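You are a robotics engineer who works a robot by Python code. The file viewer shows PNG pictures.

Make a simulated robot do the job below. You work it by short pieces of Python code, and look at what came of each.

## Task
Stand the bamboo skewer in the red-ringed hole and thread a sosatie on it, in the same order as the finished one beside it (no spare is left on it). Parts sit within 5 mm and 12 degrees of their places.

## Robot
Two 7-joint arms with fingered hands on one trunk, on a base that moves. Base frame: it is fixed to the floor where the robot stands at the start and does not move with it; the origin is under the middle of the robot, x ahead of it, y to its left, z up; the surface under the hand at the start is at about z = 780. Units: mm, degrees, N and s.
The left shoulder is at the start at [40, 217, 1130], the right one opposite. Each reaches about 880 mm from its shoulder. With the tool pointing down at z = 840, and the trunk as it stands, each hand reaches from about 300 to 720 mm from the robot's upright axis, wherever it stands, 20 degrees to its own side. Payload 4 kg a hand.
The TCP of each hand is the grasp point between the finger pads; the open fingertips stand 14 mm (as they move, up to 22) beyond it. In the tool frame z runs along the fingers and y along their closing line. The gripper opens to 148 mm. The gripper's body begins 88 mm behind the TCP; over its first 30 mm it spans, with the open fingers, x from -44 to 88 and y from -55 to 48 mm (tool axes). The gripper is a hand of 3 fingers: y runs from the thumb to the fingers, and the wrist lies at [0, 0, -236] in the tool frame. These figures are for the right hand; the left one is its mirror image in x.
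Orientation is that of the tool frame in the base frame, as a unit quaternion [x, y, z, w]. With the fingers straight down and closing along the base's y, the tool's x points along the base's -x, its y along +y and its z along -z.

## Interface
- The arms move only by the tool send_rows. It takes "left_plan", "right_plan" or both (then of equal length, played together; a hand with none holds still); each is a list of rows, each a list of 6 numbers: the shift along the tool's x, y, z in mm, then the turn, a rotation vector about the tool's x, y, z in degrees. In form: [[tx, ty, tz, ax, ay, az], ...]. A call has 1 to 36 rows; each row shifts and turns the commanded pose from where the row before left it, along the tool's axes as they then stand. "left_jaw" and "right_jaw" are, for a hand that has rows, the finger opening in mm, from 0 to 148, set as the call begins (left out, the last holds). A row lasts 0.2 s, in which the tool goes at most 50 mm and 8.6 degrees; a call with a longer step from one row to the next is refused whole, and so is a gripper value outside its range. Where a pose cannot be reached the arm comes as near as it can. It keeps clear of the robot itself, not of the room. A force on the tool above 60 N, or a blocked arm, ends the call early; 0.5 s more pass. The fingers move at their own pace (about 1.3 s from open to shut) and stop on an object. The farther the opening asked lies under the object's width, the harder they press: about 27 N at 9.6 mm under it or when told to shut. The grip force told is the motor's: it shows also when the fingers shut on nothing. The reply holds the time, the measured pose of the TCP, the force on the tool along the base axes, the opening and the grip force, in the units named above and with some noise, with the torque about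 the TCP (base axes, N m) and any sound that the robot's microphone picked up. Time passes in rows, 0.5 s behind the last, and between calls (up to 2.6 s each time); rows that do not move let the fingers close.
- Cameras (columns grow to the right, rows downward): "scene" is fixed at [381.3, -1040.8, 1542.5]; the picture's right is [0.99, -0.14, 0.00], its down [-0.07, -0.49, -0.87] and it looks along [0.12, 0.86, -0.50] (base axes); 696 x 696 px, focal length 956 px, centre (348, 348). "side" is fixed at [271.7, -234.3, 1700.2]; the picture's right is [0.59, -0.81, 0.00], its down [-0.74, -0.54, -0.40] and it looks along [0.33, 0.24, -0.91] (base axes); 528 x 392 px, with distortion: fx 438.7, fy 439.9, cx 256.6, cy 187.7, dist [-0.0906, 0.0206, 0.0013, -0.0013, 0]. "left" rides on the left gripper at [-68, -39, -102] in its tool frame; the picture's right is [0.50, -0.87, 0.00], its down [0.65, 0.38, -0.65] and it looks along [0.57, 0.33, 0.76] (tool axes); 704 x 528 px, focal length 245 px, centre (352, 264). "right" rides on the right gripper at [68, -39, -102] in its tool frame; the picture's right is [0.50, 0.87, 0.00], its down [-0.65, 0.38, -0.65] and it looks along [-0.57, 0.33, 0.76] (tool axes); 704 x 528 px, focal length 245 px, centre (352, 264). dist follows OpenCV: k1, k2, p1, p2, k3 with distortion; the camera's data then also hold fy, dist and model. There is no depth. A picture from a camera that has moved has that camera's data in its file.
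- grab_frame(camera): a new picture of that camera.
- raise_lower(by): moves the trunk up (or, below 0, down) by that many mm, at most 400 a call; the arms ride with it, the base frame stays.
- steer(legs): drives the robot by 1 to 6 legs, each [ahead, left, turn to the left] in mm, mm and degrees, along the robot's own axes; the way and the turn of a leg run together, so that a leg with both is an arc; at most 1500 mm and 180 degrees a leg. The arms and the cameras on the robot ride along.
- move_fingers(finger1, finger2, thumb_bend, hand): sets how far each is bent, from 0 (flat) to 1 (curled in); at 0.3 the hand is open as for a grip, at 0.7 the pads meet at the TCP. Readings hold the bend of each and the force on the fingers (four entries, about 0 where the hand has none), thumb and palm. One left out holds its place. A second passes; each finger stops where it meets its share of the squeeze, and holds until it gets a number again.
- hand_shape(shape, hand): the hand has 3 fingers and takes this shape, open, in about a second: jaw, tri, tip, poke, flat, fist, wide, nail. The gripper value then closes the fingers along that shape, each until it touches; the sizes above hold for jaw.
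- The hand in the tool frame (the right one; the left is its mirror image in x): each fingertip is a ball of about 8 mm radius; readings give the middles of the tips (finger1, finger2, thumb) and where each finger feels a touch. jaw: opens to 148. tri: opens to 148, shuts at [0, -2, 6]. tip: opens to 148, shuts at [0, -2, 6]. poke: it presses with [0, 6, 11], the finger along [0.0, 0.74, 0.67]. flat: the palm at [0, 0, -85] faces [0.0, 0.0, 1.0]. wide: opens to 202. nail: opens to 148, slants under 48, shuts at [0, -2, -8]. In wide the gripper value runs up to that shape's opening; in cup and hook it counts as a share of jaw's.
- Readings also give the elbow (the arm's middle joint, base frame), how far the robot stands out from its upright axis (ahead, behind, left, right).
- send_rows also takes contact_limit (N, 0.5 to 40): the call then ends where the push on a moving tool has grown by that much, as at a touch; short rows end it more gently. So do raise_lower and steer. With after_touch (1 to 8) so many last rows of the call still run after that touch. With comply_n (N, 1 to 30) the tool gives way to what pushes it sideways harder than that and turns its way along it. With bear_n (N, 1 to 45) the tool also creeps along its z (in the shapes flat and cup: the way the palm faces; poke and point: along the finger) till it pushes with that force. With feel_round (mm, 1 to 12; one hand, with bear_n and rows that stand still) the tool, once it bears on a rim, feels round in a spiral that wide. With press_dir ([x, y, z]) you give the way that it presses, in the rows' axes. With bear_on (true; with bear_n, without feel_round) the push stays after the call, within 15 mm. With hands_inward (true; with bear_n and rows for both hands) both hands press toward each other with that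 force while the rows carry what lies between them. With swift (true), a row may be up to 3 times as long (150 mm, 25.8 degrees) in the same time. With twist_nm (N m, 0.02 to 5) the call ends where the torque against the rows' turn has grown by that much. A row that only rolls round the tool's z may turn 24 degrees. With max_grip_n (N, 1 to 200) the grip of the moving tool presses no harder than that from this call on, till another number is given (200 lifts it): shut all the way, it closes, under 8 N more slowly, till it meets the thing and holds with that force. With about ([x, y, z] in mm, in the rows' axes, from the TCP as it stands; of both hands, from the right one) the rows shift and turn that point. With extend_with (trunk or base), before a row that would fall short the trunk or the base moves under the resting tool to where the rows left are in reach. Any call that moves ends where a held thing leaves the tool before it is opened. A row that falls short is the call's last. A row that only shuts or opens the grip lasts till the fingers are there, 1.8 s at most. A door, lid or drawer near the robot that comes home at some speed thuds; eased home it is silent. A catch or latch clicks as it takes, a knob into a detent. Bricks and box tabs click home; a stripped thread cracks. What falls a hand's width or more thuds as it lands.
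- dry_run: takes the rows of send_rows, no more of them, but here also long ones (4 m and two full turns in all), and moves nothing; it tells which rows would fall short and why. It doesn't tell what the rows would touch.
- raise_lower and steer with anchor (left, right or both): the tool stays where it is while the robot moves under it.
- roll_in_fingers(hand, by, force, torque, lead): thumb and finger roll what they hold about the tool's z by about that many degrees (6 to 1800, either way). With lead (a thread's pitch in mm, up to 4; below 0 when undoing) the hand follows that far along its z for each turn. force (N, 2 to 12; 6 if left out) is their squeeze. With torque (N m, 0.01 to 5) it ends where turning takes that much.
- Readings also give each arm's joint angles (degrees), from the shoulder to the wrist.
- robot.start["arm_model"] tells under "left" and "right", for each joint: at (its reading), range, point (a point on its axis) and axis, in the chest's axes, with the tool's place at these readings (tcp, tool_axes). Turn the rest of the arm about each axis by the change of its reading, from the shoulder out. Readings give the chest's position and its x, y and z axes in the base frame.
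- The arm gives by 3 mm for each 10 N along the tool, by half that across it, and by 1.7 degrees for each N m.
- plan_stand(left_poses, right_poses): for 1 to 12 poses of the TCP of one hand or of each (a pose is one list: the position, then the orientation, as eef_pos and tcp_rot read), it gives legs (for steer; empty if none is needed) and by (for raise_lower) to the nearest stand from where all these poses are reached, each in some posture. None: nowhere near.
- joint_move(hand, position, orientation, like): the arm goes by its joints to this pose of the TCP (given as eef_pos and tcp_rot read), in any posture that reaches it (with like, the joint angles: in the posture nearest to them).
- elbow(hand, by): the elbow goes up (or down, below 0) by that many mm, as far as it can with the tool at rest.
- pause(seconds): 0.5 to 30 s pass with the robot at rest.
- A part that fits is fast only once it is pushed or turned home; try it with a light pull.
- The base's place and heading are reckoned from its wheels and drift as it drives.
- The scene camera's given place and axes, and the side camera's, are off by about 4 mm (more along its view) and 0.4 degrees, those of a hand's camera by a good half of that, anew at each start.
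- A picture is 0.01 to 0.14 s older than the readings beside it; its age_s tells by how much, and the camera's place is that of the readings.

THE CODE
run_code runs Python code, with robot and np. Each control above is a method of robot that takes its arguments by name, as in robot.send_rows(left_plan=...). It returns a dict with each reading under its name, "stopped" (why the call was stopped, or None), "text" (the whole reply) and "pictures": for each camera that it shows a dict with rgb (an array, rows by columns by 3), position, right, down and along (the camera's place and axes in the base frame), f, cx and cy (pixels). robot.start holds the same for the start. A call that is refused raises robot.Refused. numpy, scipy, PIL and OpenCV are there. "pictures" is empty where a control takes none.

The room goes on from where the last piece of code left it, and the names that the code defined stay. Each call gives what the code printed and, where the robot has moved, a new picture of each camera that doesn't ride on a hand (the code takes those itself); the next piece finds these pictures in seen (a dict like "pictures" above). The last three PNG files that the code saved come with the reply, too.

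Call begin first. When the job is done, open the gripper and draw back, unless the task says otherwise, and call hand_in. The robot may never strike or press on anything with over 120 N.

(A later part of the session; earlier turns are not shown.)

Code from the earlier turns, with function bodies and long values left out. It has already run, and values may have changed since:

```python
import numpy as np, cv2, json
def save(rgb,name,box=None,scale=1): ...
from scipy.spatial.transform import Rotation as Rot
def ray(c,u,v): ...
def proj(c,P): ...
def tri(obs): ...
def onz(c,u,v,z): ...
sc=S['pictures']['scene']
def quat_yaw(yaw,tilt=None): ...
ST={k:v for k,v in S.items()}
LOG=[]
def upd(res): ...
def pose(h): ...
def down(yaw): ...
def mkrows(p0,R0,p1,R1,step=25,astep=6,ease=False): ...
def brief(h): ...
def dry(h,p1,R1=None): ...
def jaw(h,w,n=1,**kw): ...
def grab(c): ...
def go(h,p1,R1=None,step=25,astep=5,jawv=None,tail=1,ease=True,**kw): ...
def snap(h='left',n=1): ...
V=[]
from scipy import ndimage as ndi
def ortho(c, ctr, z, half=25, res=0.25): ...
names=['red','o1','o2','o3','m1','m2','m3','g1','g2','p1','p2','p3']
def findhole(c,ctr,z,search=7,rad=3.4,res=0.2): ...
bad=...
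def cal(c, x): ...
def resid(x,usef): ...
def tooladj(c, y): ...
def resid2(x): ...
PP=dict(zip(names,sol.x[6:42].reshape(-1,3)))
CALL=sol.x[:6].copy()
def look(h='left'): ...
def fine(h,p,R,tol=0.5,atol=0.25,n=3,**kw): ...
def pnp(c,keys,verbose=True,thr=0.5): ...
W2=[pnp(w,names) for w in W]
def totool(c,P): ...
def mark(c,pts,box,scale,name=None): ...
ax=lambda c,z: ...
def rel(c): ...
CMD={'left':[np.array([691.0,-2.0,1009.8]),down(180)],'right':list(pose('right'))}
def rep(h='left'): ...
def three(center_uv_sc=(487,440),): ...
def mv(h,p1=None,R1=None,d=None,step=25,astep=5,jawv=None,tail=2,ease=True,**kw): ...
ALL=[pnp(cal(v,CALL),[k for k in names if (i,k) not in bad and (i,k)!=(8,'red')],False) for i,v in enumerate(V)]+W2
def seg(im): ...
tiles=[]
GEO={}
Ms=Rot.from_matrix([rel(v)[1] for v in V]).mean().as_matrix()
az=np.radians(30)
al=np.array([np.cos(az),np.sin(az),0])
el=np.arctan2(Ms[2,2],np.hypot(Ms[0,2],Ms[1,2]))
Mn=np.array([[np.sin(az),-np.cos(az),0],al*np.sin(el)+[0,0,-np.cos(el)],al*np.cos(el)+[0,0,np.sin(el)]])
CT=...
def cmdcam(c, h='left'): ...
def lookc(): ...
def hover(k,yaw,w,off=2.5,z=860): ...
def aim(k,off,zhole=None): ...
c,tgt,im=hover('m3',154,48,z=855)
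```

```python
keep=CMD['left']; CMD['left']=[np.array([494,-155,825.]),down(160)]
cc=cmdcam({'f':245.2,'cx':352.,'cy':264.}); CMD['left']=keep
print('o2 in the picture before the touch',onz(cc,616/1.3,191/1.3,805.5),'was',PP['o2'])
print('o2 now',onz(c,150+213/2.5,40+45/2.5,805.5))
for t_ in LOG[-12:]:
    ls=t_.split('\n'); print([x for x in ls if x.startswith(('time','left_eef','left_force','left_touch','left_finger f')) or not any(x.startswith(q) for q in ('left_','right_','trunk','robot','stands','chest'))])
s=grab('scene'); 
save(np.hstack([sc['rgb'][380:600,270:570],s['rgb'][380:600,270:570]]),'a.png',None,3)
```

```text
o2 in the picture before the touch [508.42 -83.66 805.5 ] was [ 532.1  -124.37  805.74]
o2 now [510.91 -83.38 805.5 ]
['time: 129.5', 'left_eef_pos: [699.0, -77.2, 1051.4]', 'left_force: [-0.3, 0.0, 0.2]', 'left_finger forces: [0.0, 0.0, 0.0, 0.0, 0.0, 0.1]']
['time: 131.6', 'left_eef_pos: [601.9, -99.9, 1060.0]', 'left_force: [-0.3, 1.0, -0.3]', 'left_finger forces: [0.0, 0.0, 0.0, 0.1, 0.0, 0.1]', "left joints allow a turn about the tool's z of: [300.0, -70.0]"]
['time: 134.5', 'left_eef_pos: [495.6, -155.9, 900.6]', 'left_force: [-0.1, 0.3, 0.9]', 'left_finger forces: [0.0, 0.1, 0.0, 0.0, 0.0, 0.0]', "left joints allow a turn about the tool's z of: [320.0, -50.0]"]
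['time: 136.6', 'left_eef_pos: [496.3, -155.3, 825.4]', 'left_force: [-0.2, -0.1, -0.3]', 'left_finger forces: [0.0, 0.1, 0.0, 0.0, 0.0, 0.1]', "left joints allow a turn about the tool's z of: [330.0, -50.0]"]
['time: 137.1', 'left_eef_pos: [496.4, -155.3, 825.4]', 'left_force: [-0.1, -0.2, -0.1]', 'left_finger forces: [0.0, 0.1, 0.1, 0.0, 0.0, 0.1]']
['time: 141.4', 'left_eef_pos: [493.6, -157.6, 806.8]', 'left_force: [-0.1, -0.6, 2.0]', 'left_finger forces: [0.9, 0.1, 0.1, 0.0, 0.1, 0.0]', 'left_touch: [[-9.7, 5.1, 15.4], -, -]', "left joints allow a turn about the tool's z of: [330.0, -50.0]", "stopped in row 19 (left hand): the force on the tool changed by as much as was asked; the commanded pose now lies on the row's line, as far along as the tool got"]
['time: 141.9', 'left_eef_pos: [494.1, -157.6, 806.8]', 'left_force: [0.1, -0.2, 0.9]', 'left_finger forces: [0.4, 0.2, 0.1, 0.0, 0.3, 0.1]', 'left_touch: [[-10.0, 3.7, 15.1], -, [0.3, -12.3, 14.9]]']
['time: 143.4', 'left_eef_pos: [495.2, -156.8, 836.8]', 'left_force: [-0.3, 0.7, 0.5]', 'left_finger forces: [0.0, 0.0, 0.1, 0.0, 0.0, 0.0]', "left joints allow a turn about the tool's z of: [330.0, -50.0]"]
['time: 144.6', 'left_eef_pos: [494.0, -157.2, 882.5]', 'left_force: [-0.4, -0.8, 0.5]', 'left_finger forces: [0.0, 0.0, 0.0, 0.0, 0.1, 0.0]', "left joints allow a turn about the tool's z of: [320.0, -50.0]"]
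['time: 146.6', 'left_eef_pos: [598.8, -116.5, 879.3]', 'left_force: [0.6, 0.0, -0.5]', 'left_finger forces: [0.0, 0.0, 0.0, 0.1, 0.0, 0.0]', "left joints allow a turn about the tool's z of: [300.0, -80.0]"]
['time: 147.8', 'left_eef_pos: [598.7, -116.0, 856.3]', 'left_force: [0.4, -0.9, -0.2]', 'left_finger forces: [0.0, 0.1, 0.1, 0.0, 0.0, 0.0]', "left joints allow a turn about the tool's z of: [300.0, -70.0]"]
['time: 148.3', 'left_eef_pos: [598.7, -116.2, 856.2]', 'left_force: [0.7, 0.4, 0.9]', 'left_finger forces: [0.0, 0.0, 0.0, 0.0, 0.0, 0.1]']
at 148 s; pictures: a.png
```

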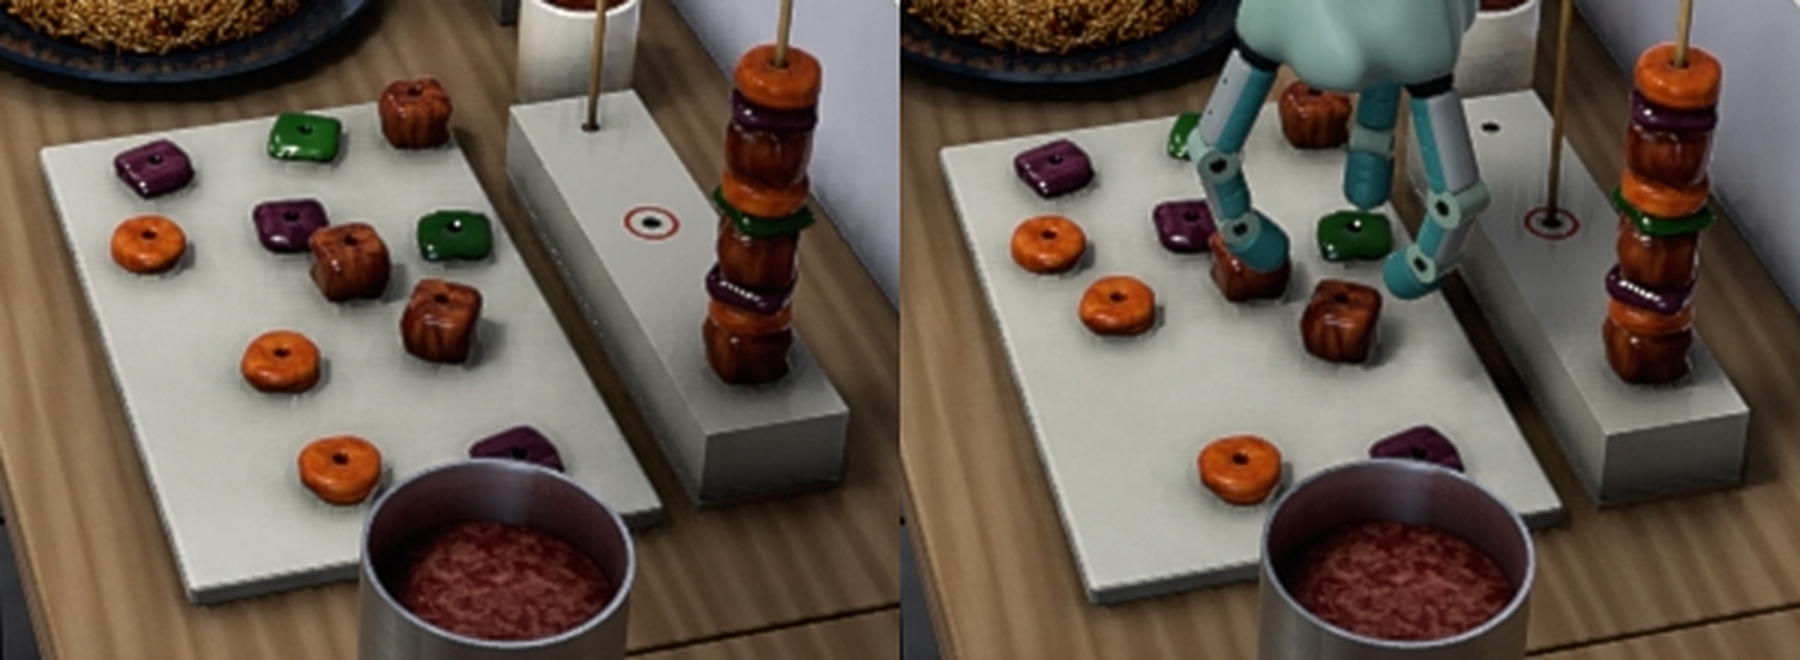

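```python
PP['o2']=np.array([511.5,-83.8,805.5])
def inhand(name='a.png',scale=4):
    upd(robot.pause(seconds=0.5)); g=grab('left'); ct=dict(CT); ct['rgb']=g['rgb']
    return ct
mv('left',[tgt[0]+0.5,tgt[1],840],step=10)
res=mv('left',d=[0,0,-25],step=4,contact_limit=2.5); rep()
c0=inhand()
if not res['stopped']:
    res=jaw('left',10,8,max_grip_n=5); rep(); print(ST['left_fingertips'],ST.get('left_touch'))
    c1=inhand()
    save(np.hstack([mark(c0,[],(270,170,440,320),5),mark(c1,[],(270,170,440,320),5)]),'a.png')
```

```text
t 152.1 cmd [ 598.24 -115.61  815.  ] meas-cmd [ 1.96  0.31 -1.7 ] [-0.   -0.    0.46] F [-0.06, 0.03, 0.36] w 49.2 ff [0.0, 0.1, 0.1, 0.0, 0.0, 0.0] elb [546.4, 161.8, 1055.9]
t 154.8 cmd [ 598.24 -115.61  815.  ] meas-cmd [ 1.86  0.31 -1.7 ] [-0.   -0.    0.46] F [0.02, -0.09, 0.17] w 28.4 ff [5.2, 4.8, 0.1, 0.0, 3.9, 0.0] elb [546.4, 161.8, 1055.9]
[[-18.6, 11.1, 6.5], [18.7, 11.4, 6.4], [0.2, -20.5, 5.5]] [[-13.8, 10.1, 5.9], [14.0, 9.7, 6.0], [-0.5, -14.2, 4.0]]
at 155 s; pictures: scene, side, a.png
```

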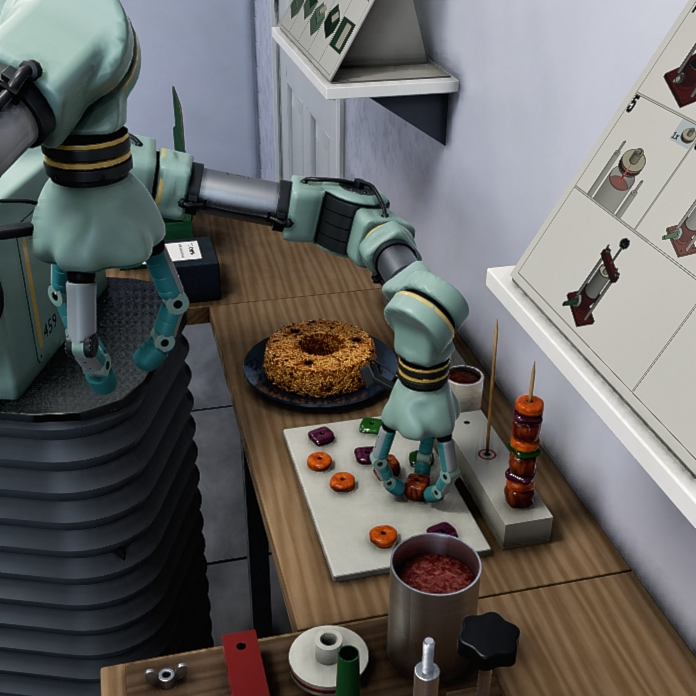

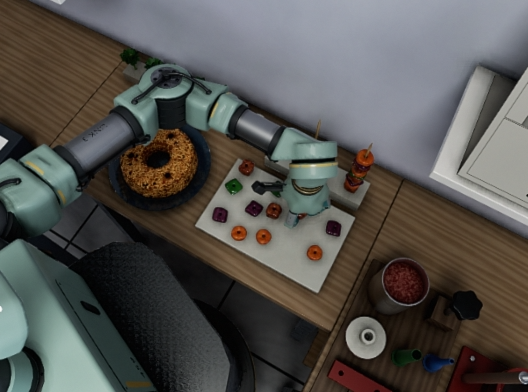

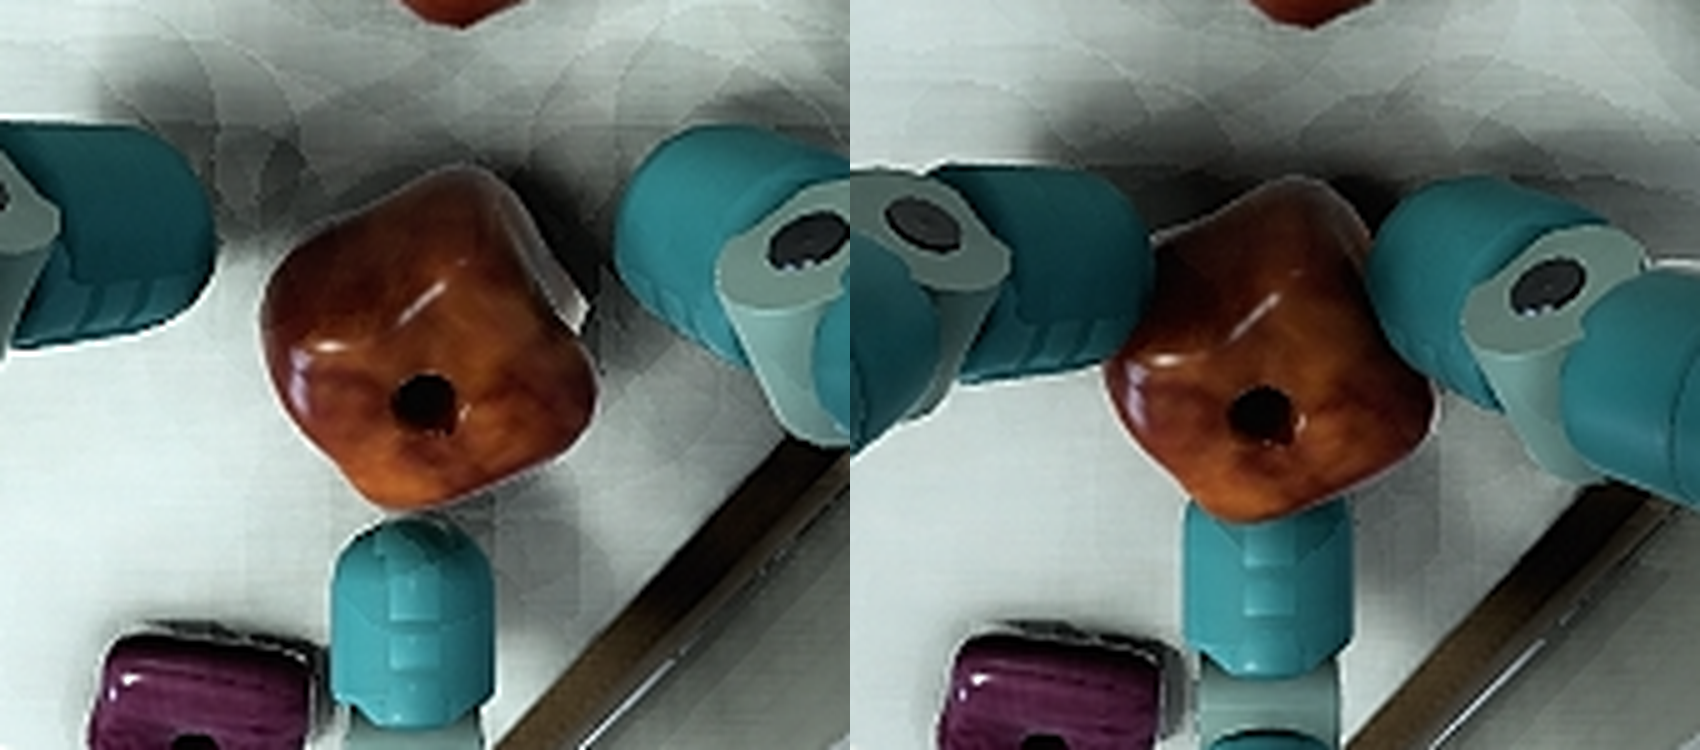

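```python
def holetool(ct,zt,guess=(0,0),search=6):
    P,s,uv=findhole(ct,[guess[0],guess[1],zt],zt,search=search); return P,s
zt_m=815-819.4
print('hole in tool, on the board',holetool(c1,zt_m))
mv('left',d=[0,0,12],step=3); mv('left',d=[0,0,60],step=12); rep()
c2=inhand(); print('lifted',holetool(c2,zt_m))
mv('left',[590,-105,1065],down(180),step=20); rep()
TV=[]
for p in ([650,-110,1065],[650,-30,1065],[670,-62,1095],[697,-76,1100]):
    mv('left',p,step=15); TV.append(lookc()); rep()
c3=inhand(); print('at skewer',holetool(c3,zt_m))
TIP=np.array([697.,-75.,1015.])
def crop_at(c,P,half=20,scale=10,extra=()):
    uv=np.round(proj(c,P)).astype(int); box=(uv[0]-half,uv[1]-half,uv[0]+half,uv[1]+half)
    return mark(c,[(P,'red')]+list(extra),box,scale),box
tiles=[crop_at(c,TIP) for c in TV]; print([t[1] for t in tiles])
save(np.hstack([t[0] for t in tiles]),'a.png')
save(np.hstack([c['rgb'][60:400,200:520] for c in TV]),'b.png',None,1.4)
```

```text
hole in tool, on the board (array([-1.1, -1.1, -4.4]), np.float64(1.1438606990377305))
t 159.2 cmd [ 598.24 -115.61  887.  ] meas-cmd [1.96 0.21 0.6 ] [0.14 0.09 0.46] F [0.07, -0.26, -0.06] w 28.1 ff [5.2, 5.4, 0.1, 0.1, 3.0, 0.0] elb [554.7, 163.2, 1104.0]
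lifted (array([-1.1, -0.5, -4.4]), np.float64(1.1457619046558296))
t 162.9 cmd [ 590. -105. 1065.] meas-cmd [ 1.9  0.5 -0.2] [0.11 0.11 0.23] F [0.46, -0.5, 0.3] w 28.1 ff [5.8, 5.3, 0.1, 0.1, 2.7, 0.0] elb [546.6, 161.3, 1221.5]
t 165.6 cmd [ 650. -110. 1065.] meas-cmd [2.5 0.4 1.8] [-0.46 -0.23  0.34] F [0.39, -0.14, -0.35] w 28.1 ff [5.7, 5.2, 0.1, 0.0, 2.7, 0.0] elb [546.3, 147.0, 1229.8]
t 168.4 cmd [ 650.  -30. 1065.] meas-cmd [1.1 0.9 1. ] [-0.46 -0.23  0.34] F [0.02, 0.23, -0.16] w 28.1 ff [5.9, 5.3, 0.0, 0.0, 2.7, 0.1] elb [545.1, 221.6, 1222.6]
t 170.6 cmd [ 670.  -62. 1095.] meas-cmd [1.7 0.8 0.3] [-0.46  0.    0.23] F [-0.25, -0.28, -0.48] w 28.0 ff [5.5, 5.6, 0.0, 0.0, 2.4, 0.1] elb [541.7, 179.1, 1250.1]
t 172.6 cmd [ 697.  -76. 1100.] meas-cmd [1.2 0.3 1. ] [-0.46  0.    0.23] F [0.04, -0.35, -0.14] w 28.0 ff [5.6, 5.5, 0.0, 0.0, 2.4, 0.0] elb [534.5, 144.9, 1257.9]
at skewer (array([-1.3, -0.5, -4.4]), np.float64(1.0701044742532457))
[(np.int64(404), np.int64(214), np.int64(444), np.int64(254)), (np.int64(313), np.int64(253), np.int64(353), np.int64(293)), (np.int64(334), np.int64(200), np.int64(374), np.int64(240)), (np.int64(333), np.int64(163), np.int64(373), np.int64(203))]
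at 173 s; pictures: scene, side, a.png, b.png
```

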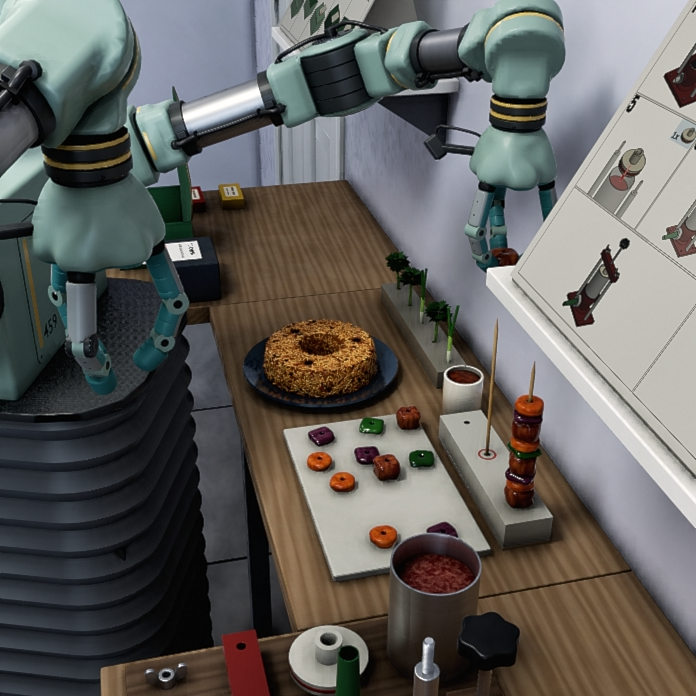

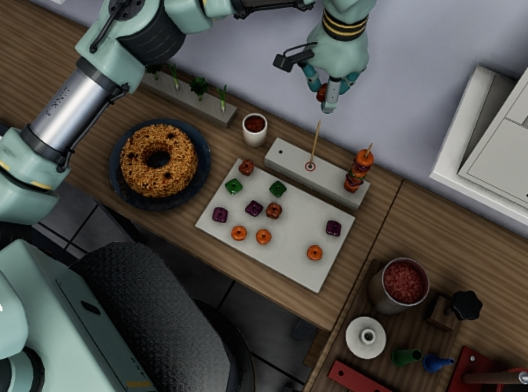

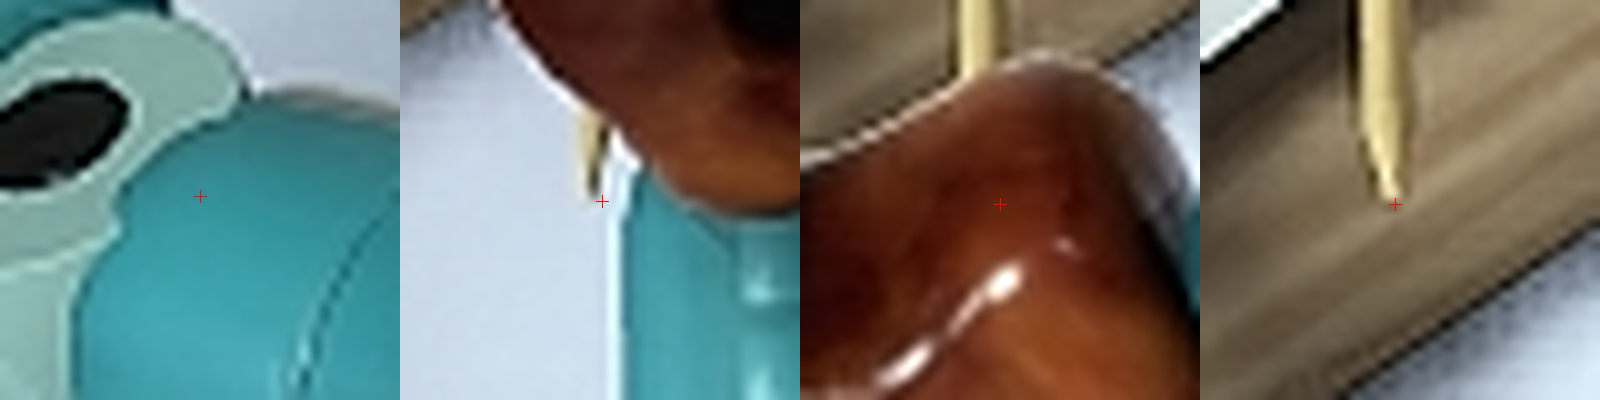

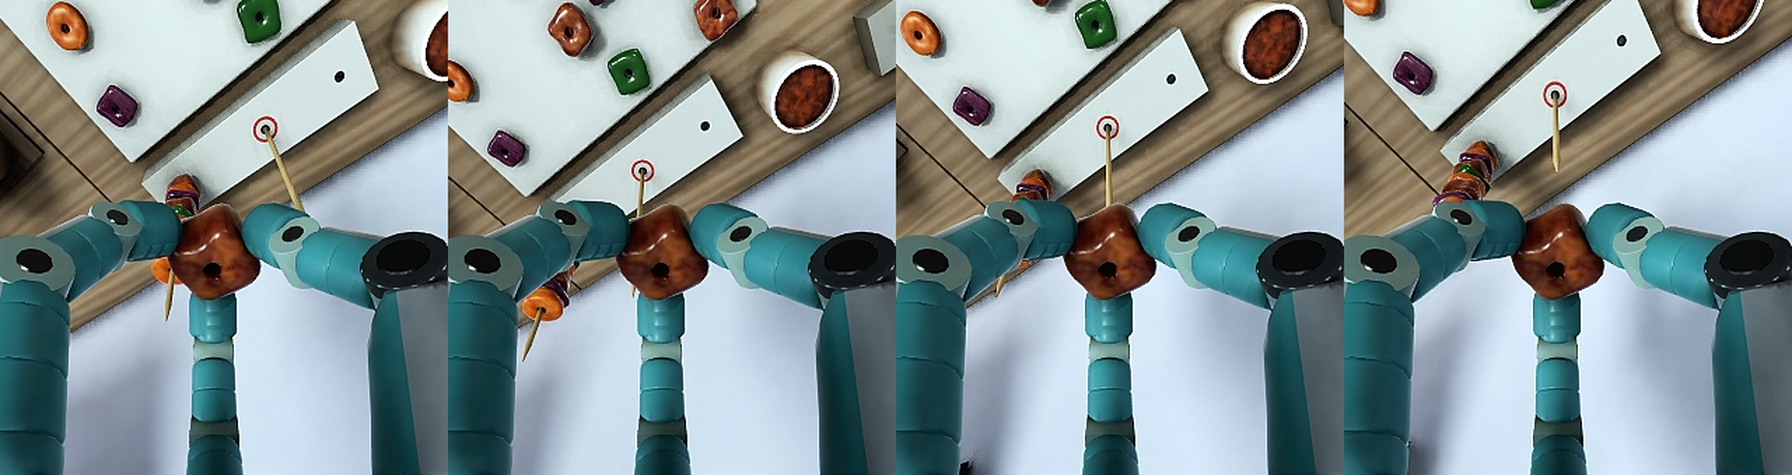

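```python
print(tri([(TV[3],352.1,182.9),(TV[1],331.9,273.0)]), onz(TV[3],352.1,182.9,1015), onz(TV[1],331.9,273.0,1015))
TIP=onz(TV[3],352.1,182.9,1015)
Ht=holetool(c3,zt_m)[0]
R=CMD['left'][1]; tg=TIP[:2]-R.apply(Ht)[:2]; print(tg)
mv('left',[tg[0],tg[1],1052],step=8); rep()
def views(name='a.png'):
    c=lookc(); s=grab('scene'); t=grab('side')
    a=mark(c,[],(292,150,412,330),4); b=mark(s,[],(465,275,535,365),8); d=mark(t,[],(290,80,350,152),10)
    out=np.hstack([a,b,d]); save(out,name); return c,s,t
c,s,t=views()
```

```text
(array([ 695.86,  -75.15, 1015.87]), [0.38, 0.38]) [ 696.44  -75.06 1015.  ] [ 696.23  -75.9  1015.  ]
[697.74 -75.56]
t 175.9 cmd [ 697.74  -75.56 1052.  ] meas-cmd [2.36 0.66 1.6 ] [-0.46  0.    0.23] F [0.03, -0.17, -0.39] w 28.6 ff [5.9, 5.5, 0.0, 0.1, 1.9, 0.0] elb [546.5, 156.0, 1223.1]
at 176 s; pictures: scene, side, a.png
```

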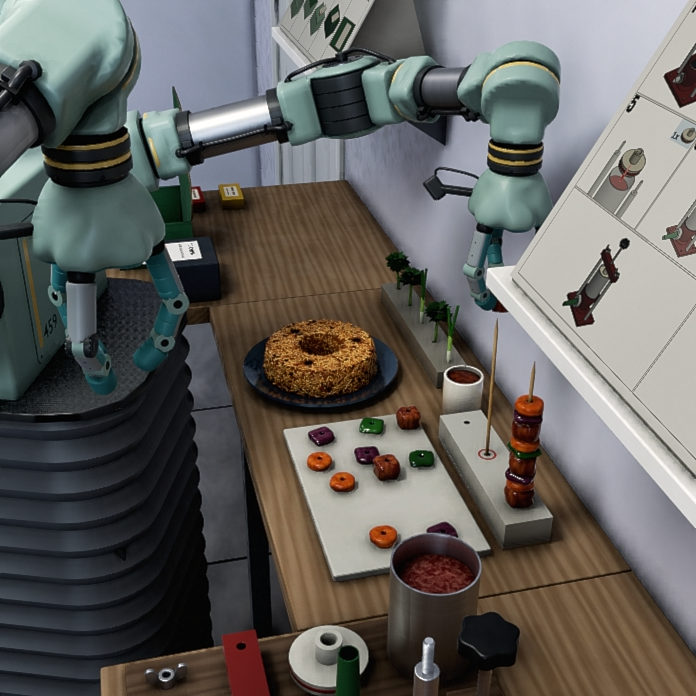

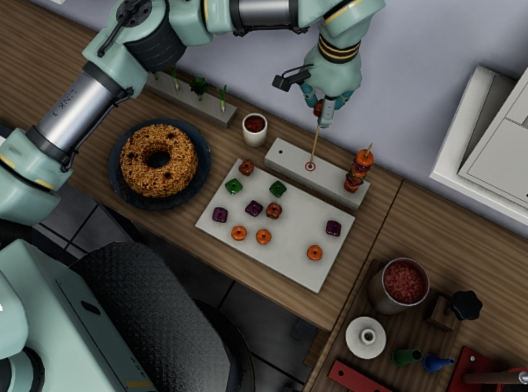

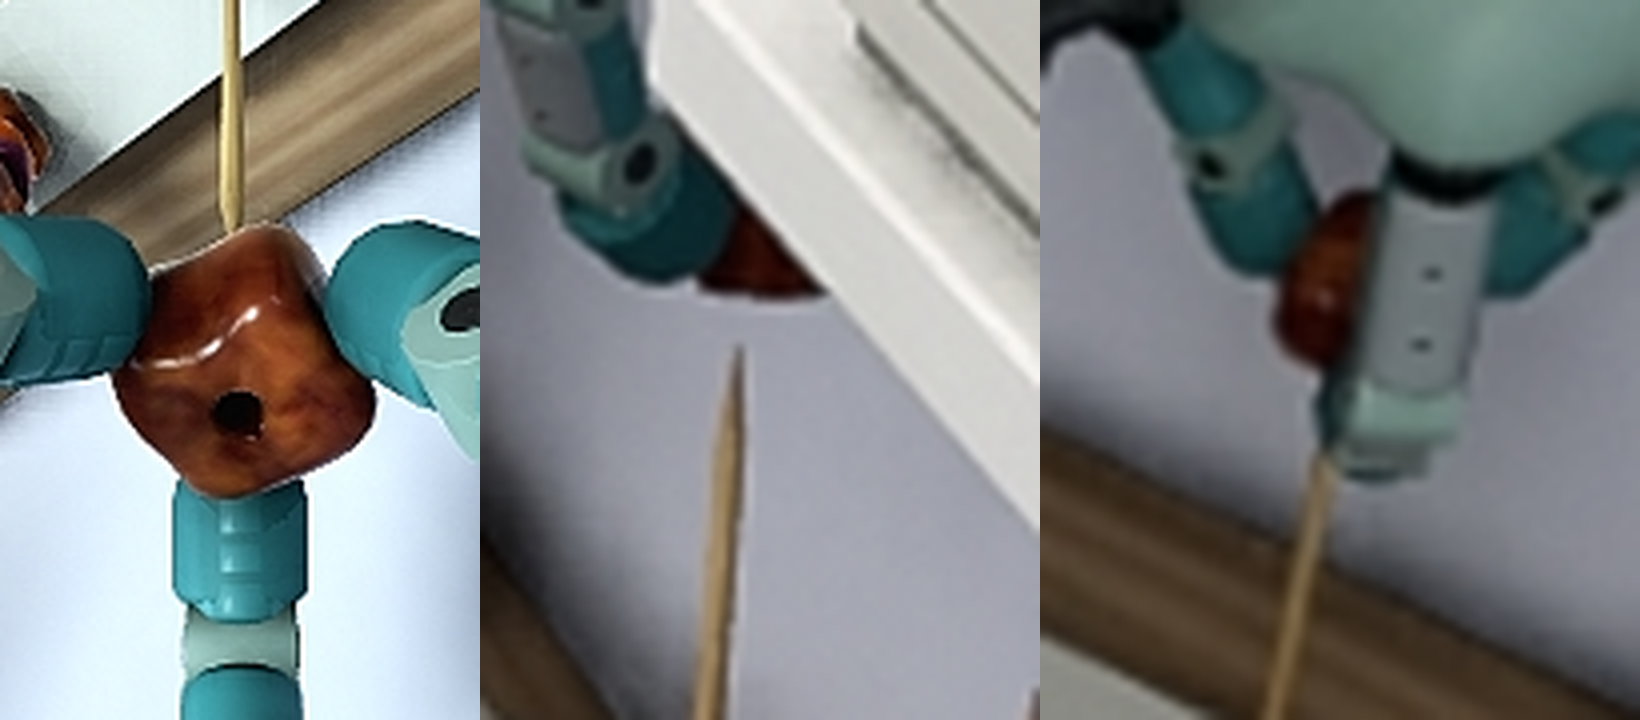

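```python
def skewer_u(c,v0,v1,uc,hw=8):
    im=c['rgb'].astype(float); out=[]
    for v in range(v0,v1):
        u=np.arange(int(uc)-hw,int(uc)+hw+1); row=im[v,u]
        y=(row[:,0]+row[:,1])/2-row[:,2]; y=np.clip(y-(0.55*y.max()),0,None)
        out.append((v+0.5,(y@(u+0.5))/y.sum()))
    return np.array(out)
o=skewer_u(c,188,204,350); print(o.mean(0), proj(c,TIP), proj(c,TIP-[0,0,10]))
ct=dict(CT); ct['rgb']=c['rgb']; print(holetool(ct,zt_m))
P=onz(c,o[:,1].mean(),proj(c,TIP)[1],1015); print(P,P-TIP)
tg=P[:2]-R.apply(holetool(ct,zt_m)[0])[:2]; print(tg)
mv('left',[tg[0],tg[1],1043],step=4); rep()
res=mv('left',d=[0,0,-20],step=1.2,ease=False,contact_limit=1.5); rep()
c,s,t=views()
```

```text
[196.   349.79] [351.13 212.82] [351.13 205.36]
(array([-1.1, -0.5, -4.4]), np.float64(1.1090433699829667))
[ 696.01  -75.8  1015.  ] [-0.43 -0.74  0.  ]
[697.11 -76.3 ]
t 177.9 cmd [ 697.11  -76.3  1043.  ] meas-cmd [-0.21  0.9   0.9 ] [-0.46 -0.11  0.23] F [-0.23, 0.02, -0.62] w 28.7 ff [5.6, 5.4, 0.1, 0.0, 2.0, 0.1] elb [547.7, 160.3, 1219.1]
t 181.9 cmd [ 697.11  -76.3  1023.  ] meas-cmd [ 1.09  0.1  -0.7 ] [-0.46  0.    0.23] F [0.38, -0.02, 0.09] w 28.6 ff [5.8, 5.3, 0.2, 0.0, 2.3, 0.0] elb [547.7, 162.1, 1205.4]
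at 182 s; pictures: scene, side, a.png
```

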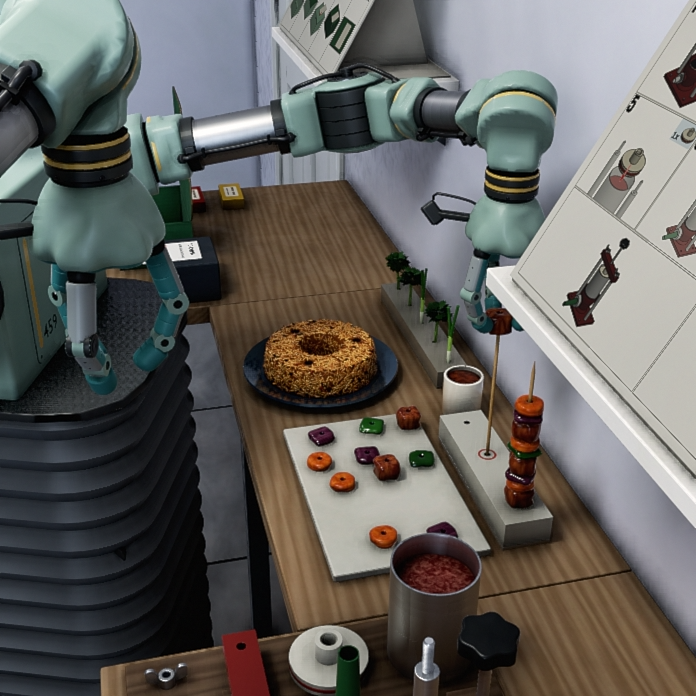

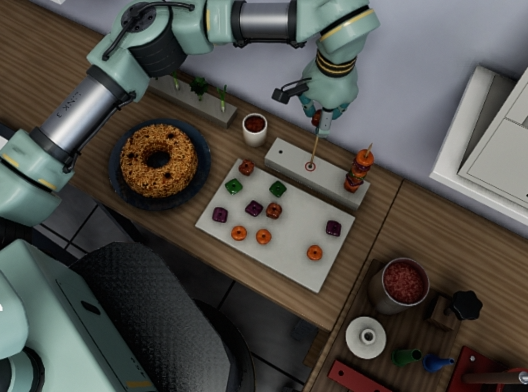

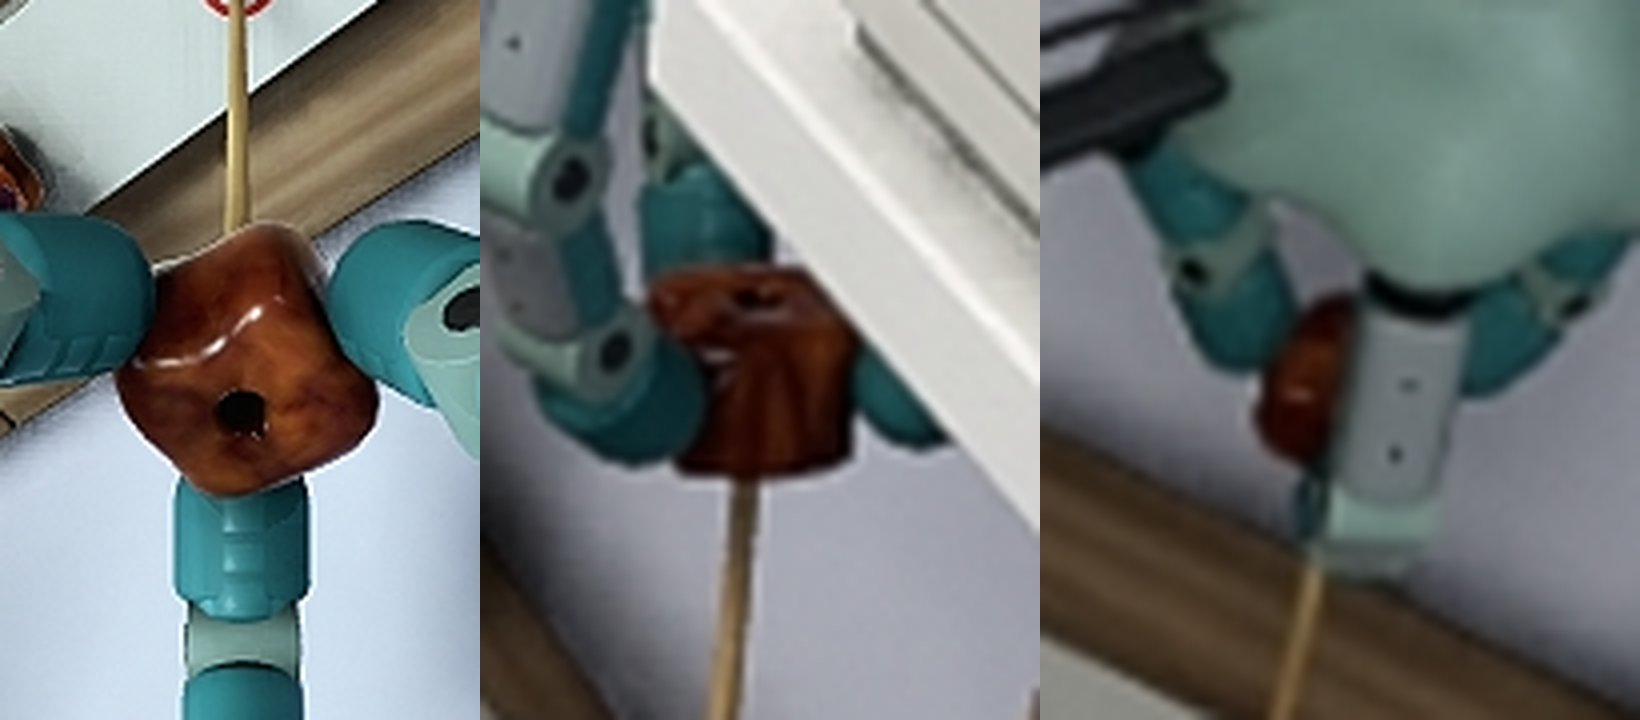

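```python
res=mv('left',[697.6,-77.5,990],step=4,contact_limit=2); rep()
if not res['stopped']:
    res=mv('left',[697.6,-77.6,942],step=4,contact_limit=2); rep()
c=lookc(); s=grab('scene')
save(np.hstack([mark(c,[],(252,100,452,460),2.5),mark(s,[],(440,290,548,470),5)]),'a.png')
```

```text
t 185.8 cmd [697.6 -77.5 990. ] meas-cmd [ 0.5  0.1 -0.7] [-0.46  0.    0.23] F [0.03, -0.18, -0.19] w 28.6 ff [5.5, 5.4, 0.0, 0.0, 2.0, 0.0] elb [553.1, 164.1, 1179.4]
t 190.4 cmd [697.6 -77.6 942. ] meas-cmd [0.9 0.7 0.4] [-0.34 -0.11  0.23] F [-0.35, -0.38, -0.27] w 28.7 ff [6.0, 5.7, 0.0, 0.0, 2.0, 0.1] elb [558.9, 164.6, 1146.5]
at 191 s; pictures: scene, side, a.png
```

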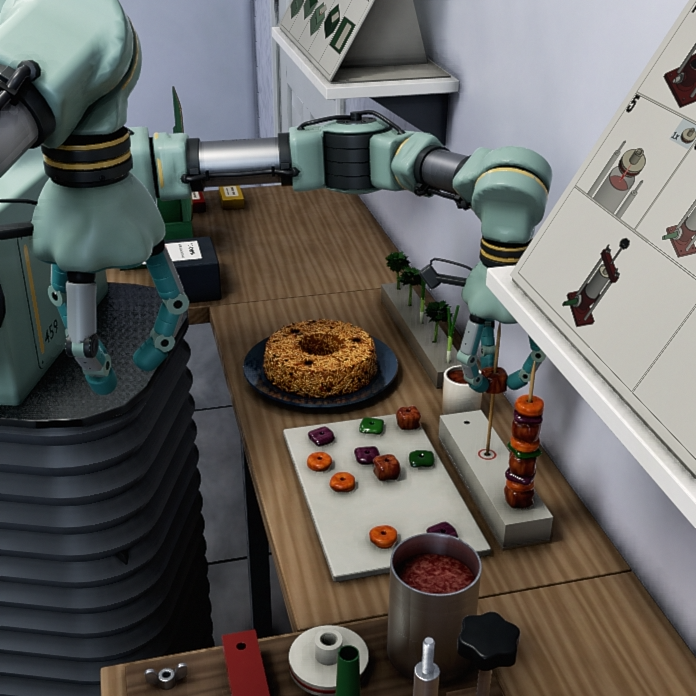

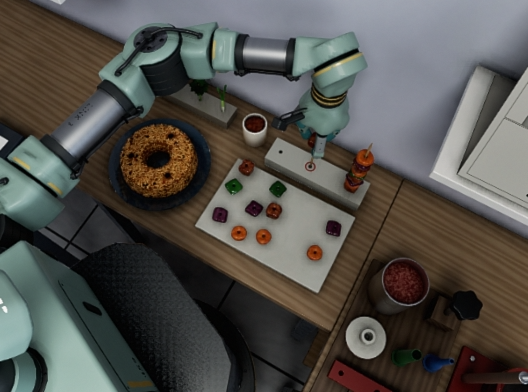

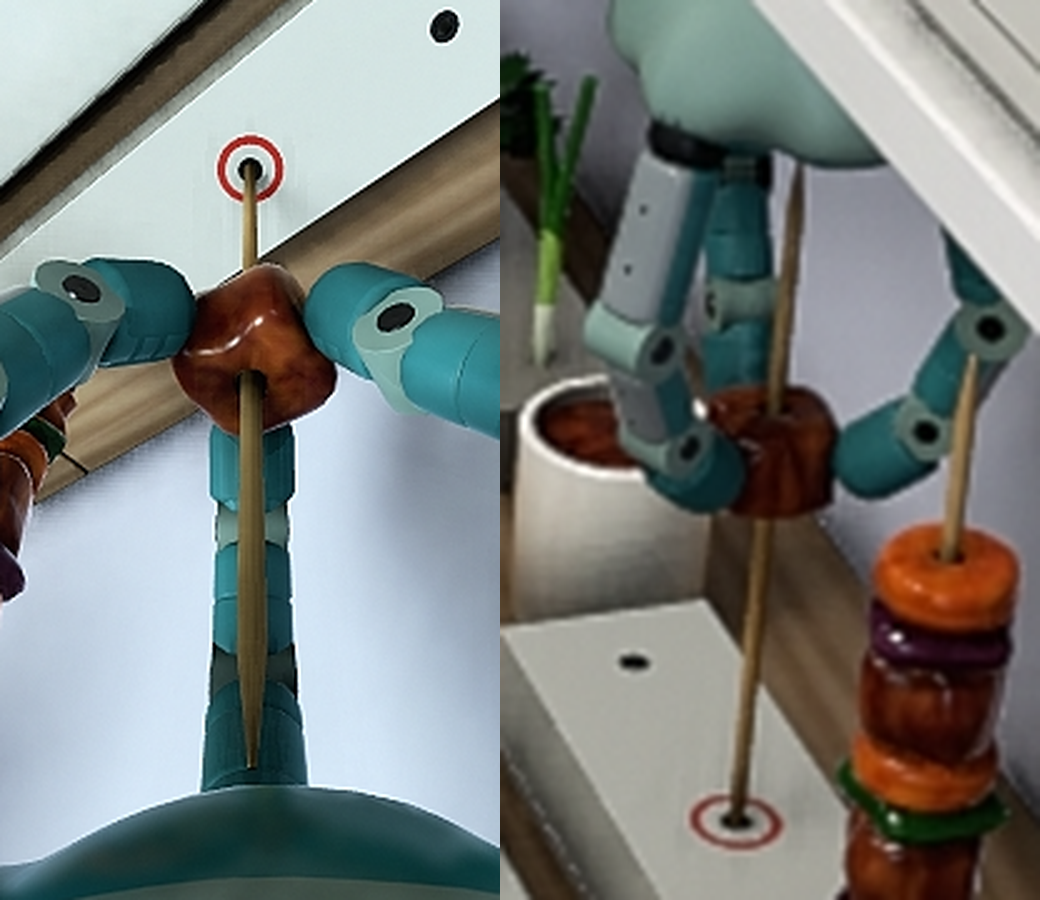

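```python
def extra(res):
    return [x for x in res['text'].split('\n') if not x.startswith(('time','left_','right_','trunk','robot','stands','chest','left joints','right joints'))]
res=mv('left',d=[0,0,-6.5],step=1.2,ease=False,contact_limit=1.5); rep()
res=jaw('left',46,6); print(extra(res)); rep()
c=lookc(); s=grab('scene')
save(np.hstack([mark(c,[],(252,100,452,460),2.5),mark(s,[],(440,290,548,470),5)]),'a.png')
```

```text
t 192.7 cmd [697.6 -77.6 935.5] meas-cmd [ 1.6  0.9 -1. ] [-0.34 -0.23  0.23] F [0.23, 0.0, -0.05] w 28.7 ff [6.3, 5.5, 0.0, 0.0, 2.3, 0.0] elb [554.3, 170.4, 1139.2]
SOUND heard thud
['heard: thud']
t 194.9 cmd [697.6 -77.6 935.5] meas-cmd [ 1.5  0.9 -0.9] [-0.34 -0.11  0.23] F [0.16, -0.04, 0.02] w 44.7 ff [0.1, 0.0, 0.0, 0.0, 0.1, 0.0] elb [554.3, 170.4, 1139.2]
at 195 s; pictures: scene, side, a.png
```

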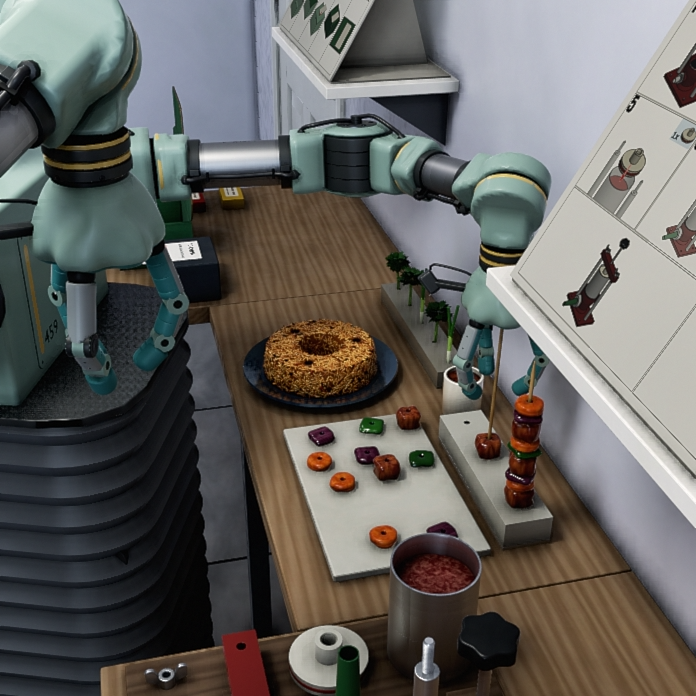

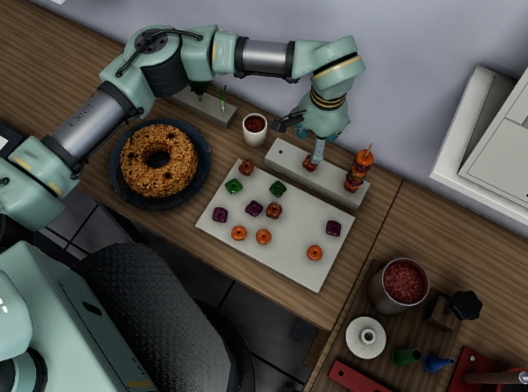

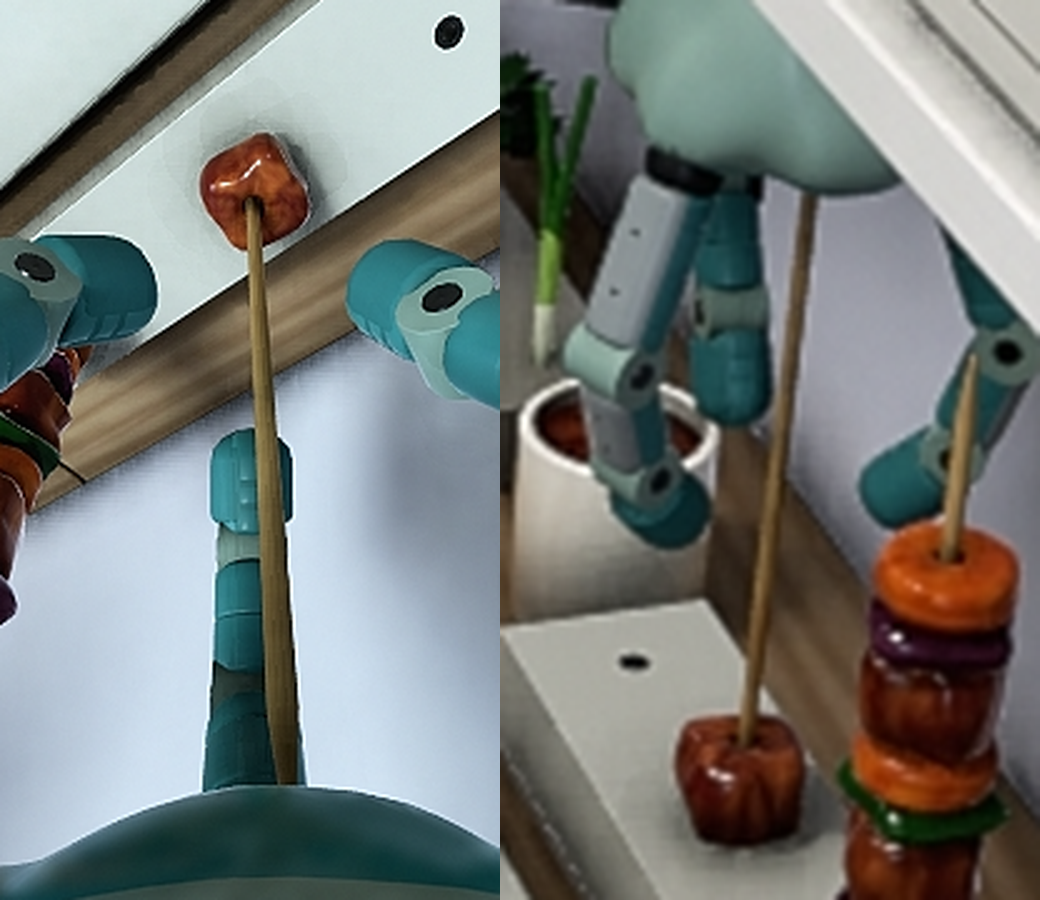

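```python
mv('left',[697.6,-77.6,1050],step=10,contact_limit=3); rep()
def findtip(c,guess,half=14):
    # follows the skewer down the picture to its end (yellowish against wood or wall)
    return None
cT=lookc(); sT=grab('scene')
t1,b1=crop_at(cT,[699,-74,1015.7],25,12); 
mv('left',[660,-55,1050],step=15); cT2=lookc()
t2,b2=crop_at(cT2,[699,-74,1015.7],25,12); print(b1,b2)
t3=mark(sT,[],(475,300,525,350),12)
save(np.hstack([t1,t2,t3]),'a.png')
mv('left',[560,-75,1040],step=25)
c,tgt,im=hover('o2',180+0,48,off=0,z=850)
save(im,'b.png'); save(c['rgb'],'c.png',(150,40,560,400),2.5)
```

```text
t 201.1 cmd [ 697.6  -77.6 1050. ] meas-cmd [ 0.6 -0.6  0.7] [-0.34 -0.11  0.23] F [0.22, 0.05, -0.04] w 44.7 ff [0.0, 0.0, 0.0, 0.0, 0.0, 0.0] elb [543.3, 153.7, 1220.8]
(np.int64(333), np.int64(191), np.int64(383), np.int64(241)) (np.int64(331), np.int64(243), np.int64(381), np.int64(293))
o2 hole [509.2 -83.1 805.5] vs map [-2.3  0.7  0. ] score 0.93 tgt [509.2 -83.1]
t 210.2 cmd [511.5 -83.8 850. ] meas-cmd [2.1 1.  0.3] [-0.34 -0.11  0.23] F [-0.3, -0.02, 0.09] w 46.8 ff [0.0, 0.0, 0.0, 0.1, 0.0, 0.0] elb [550.2, 193.7, 1051.4]
at 210 s; pictures: scene, side, a.png, b.png, c.png
```

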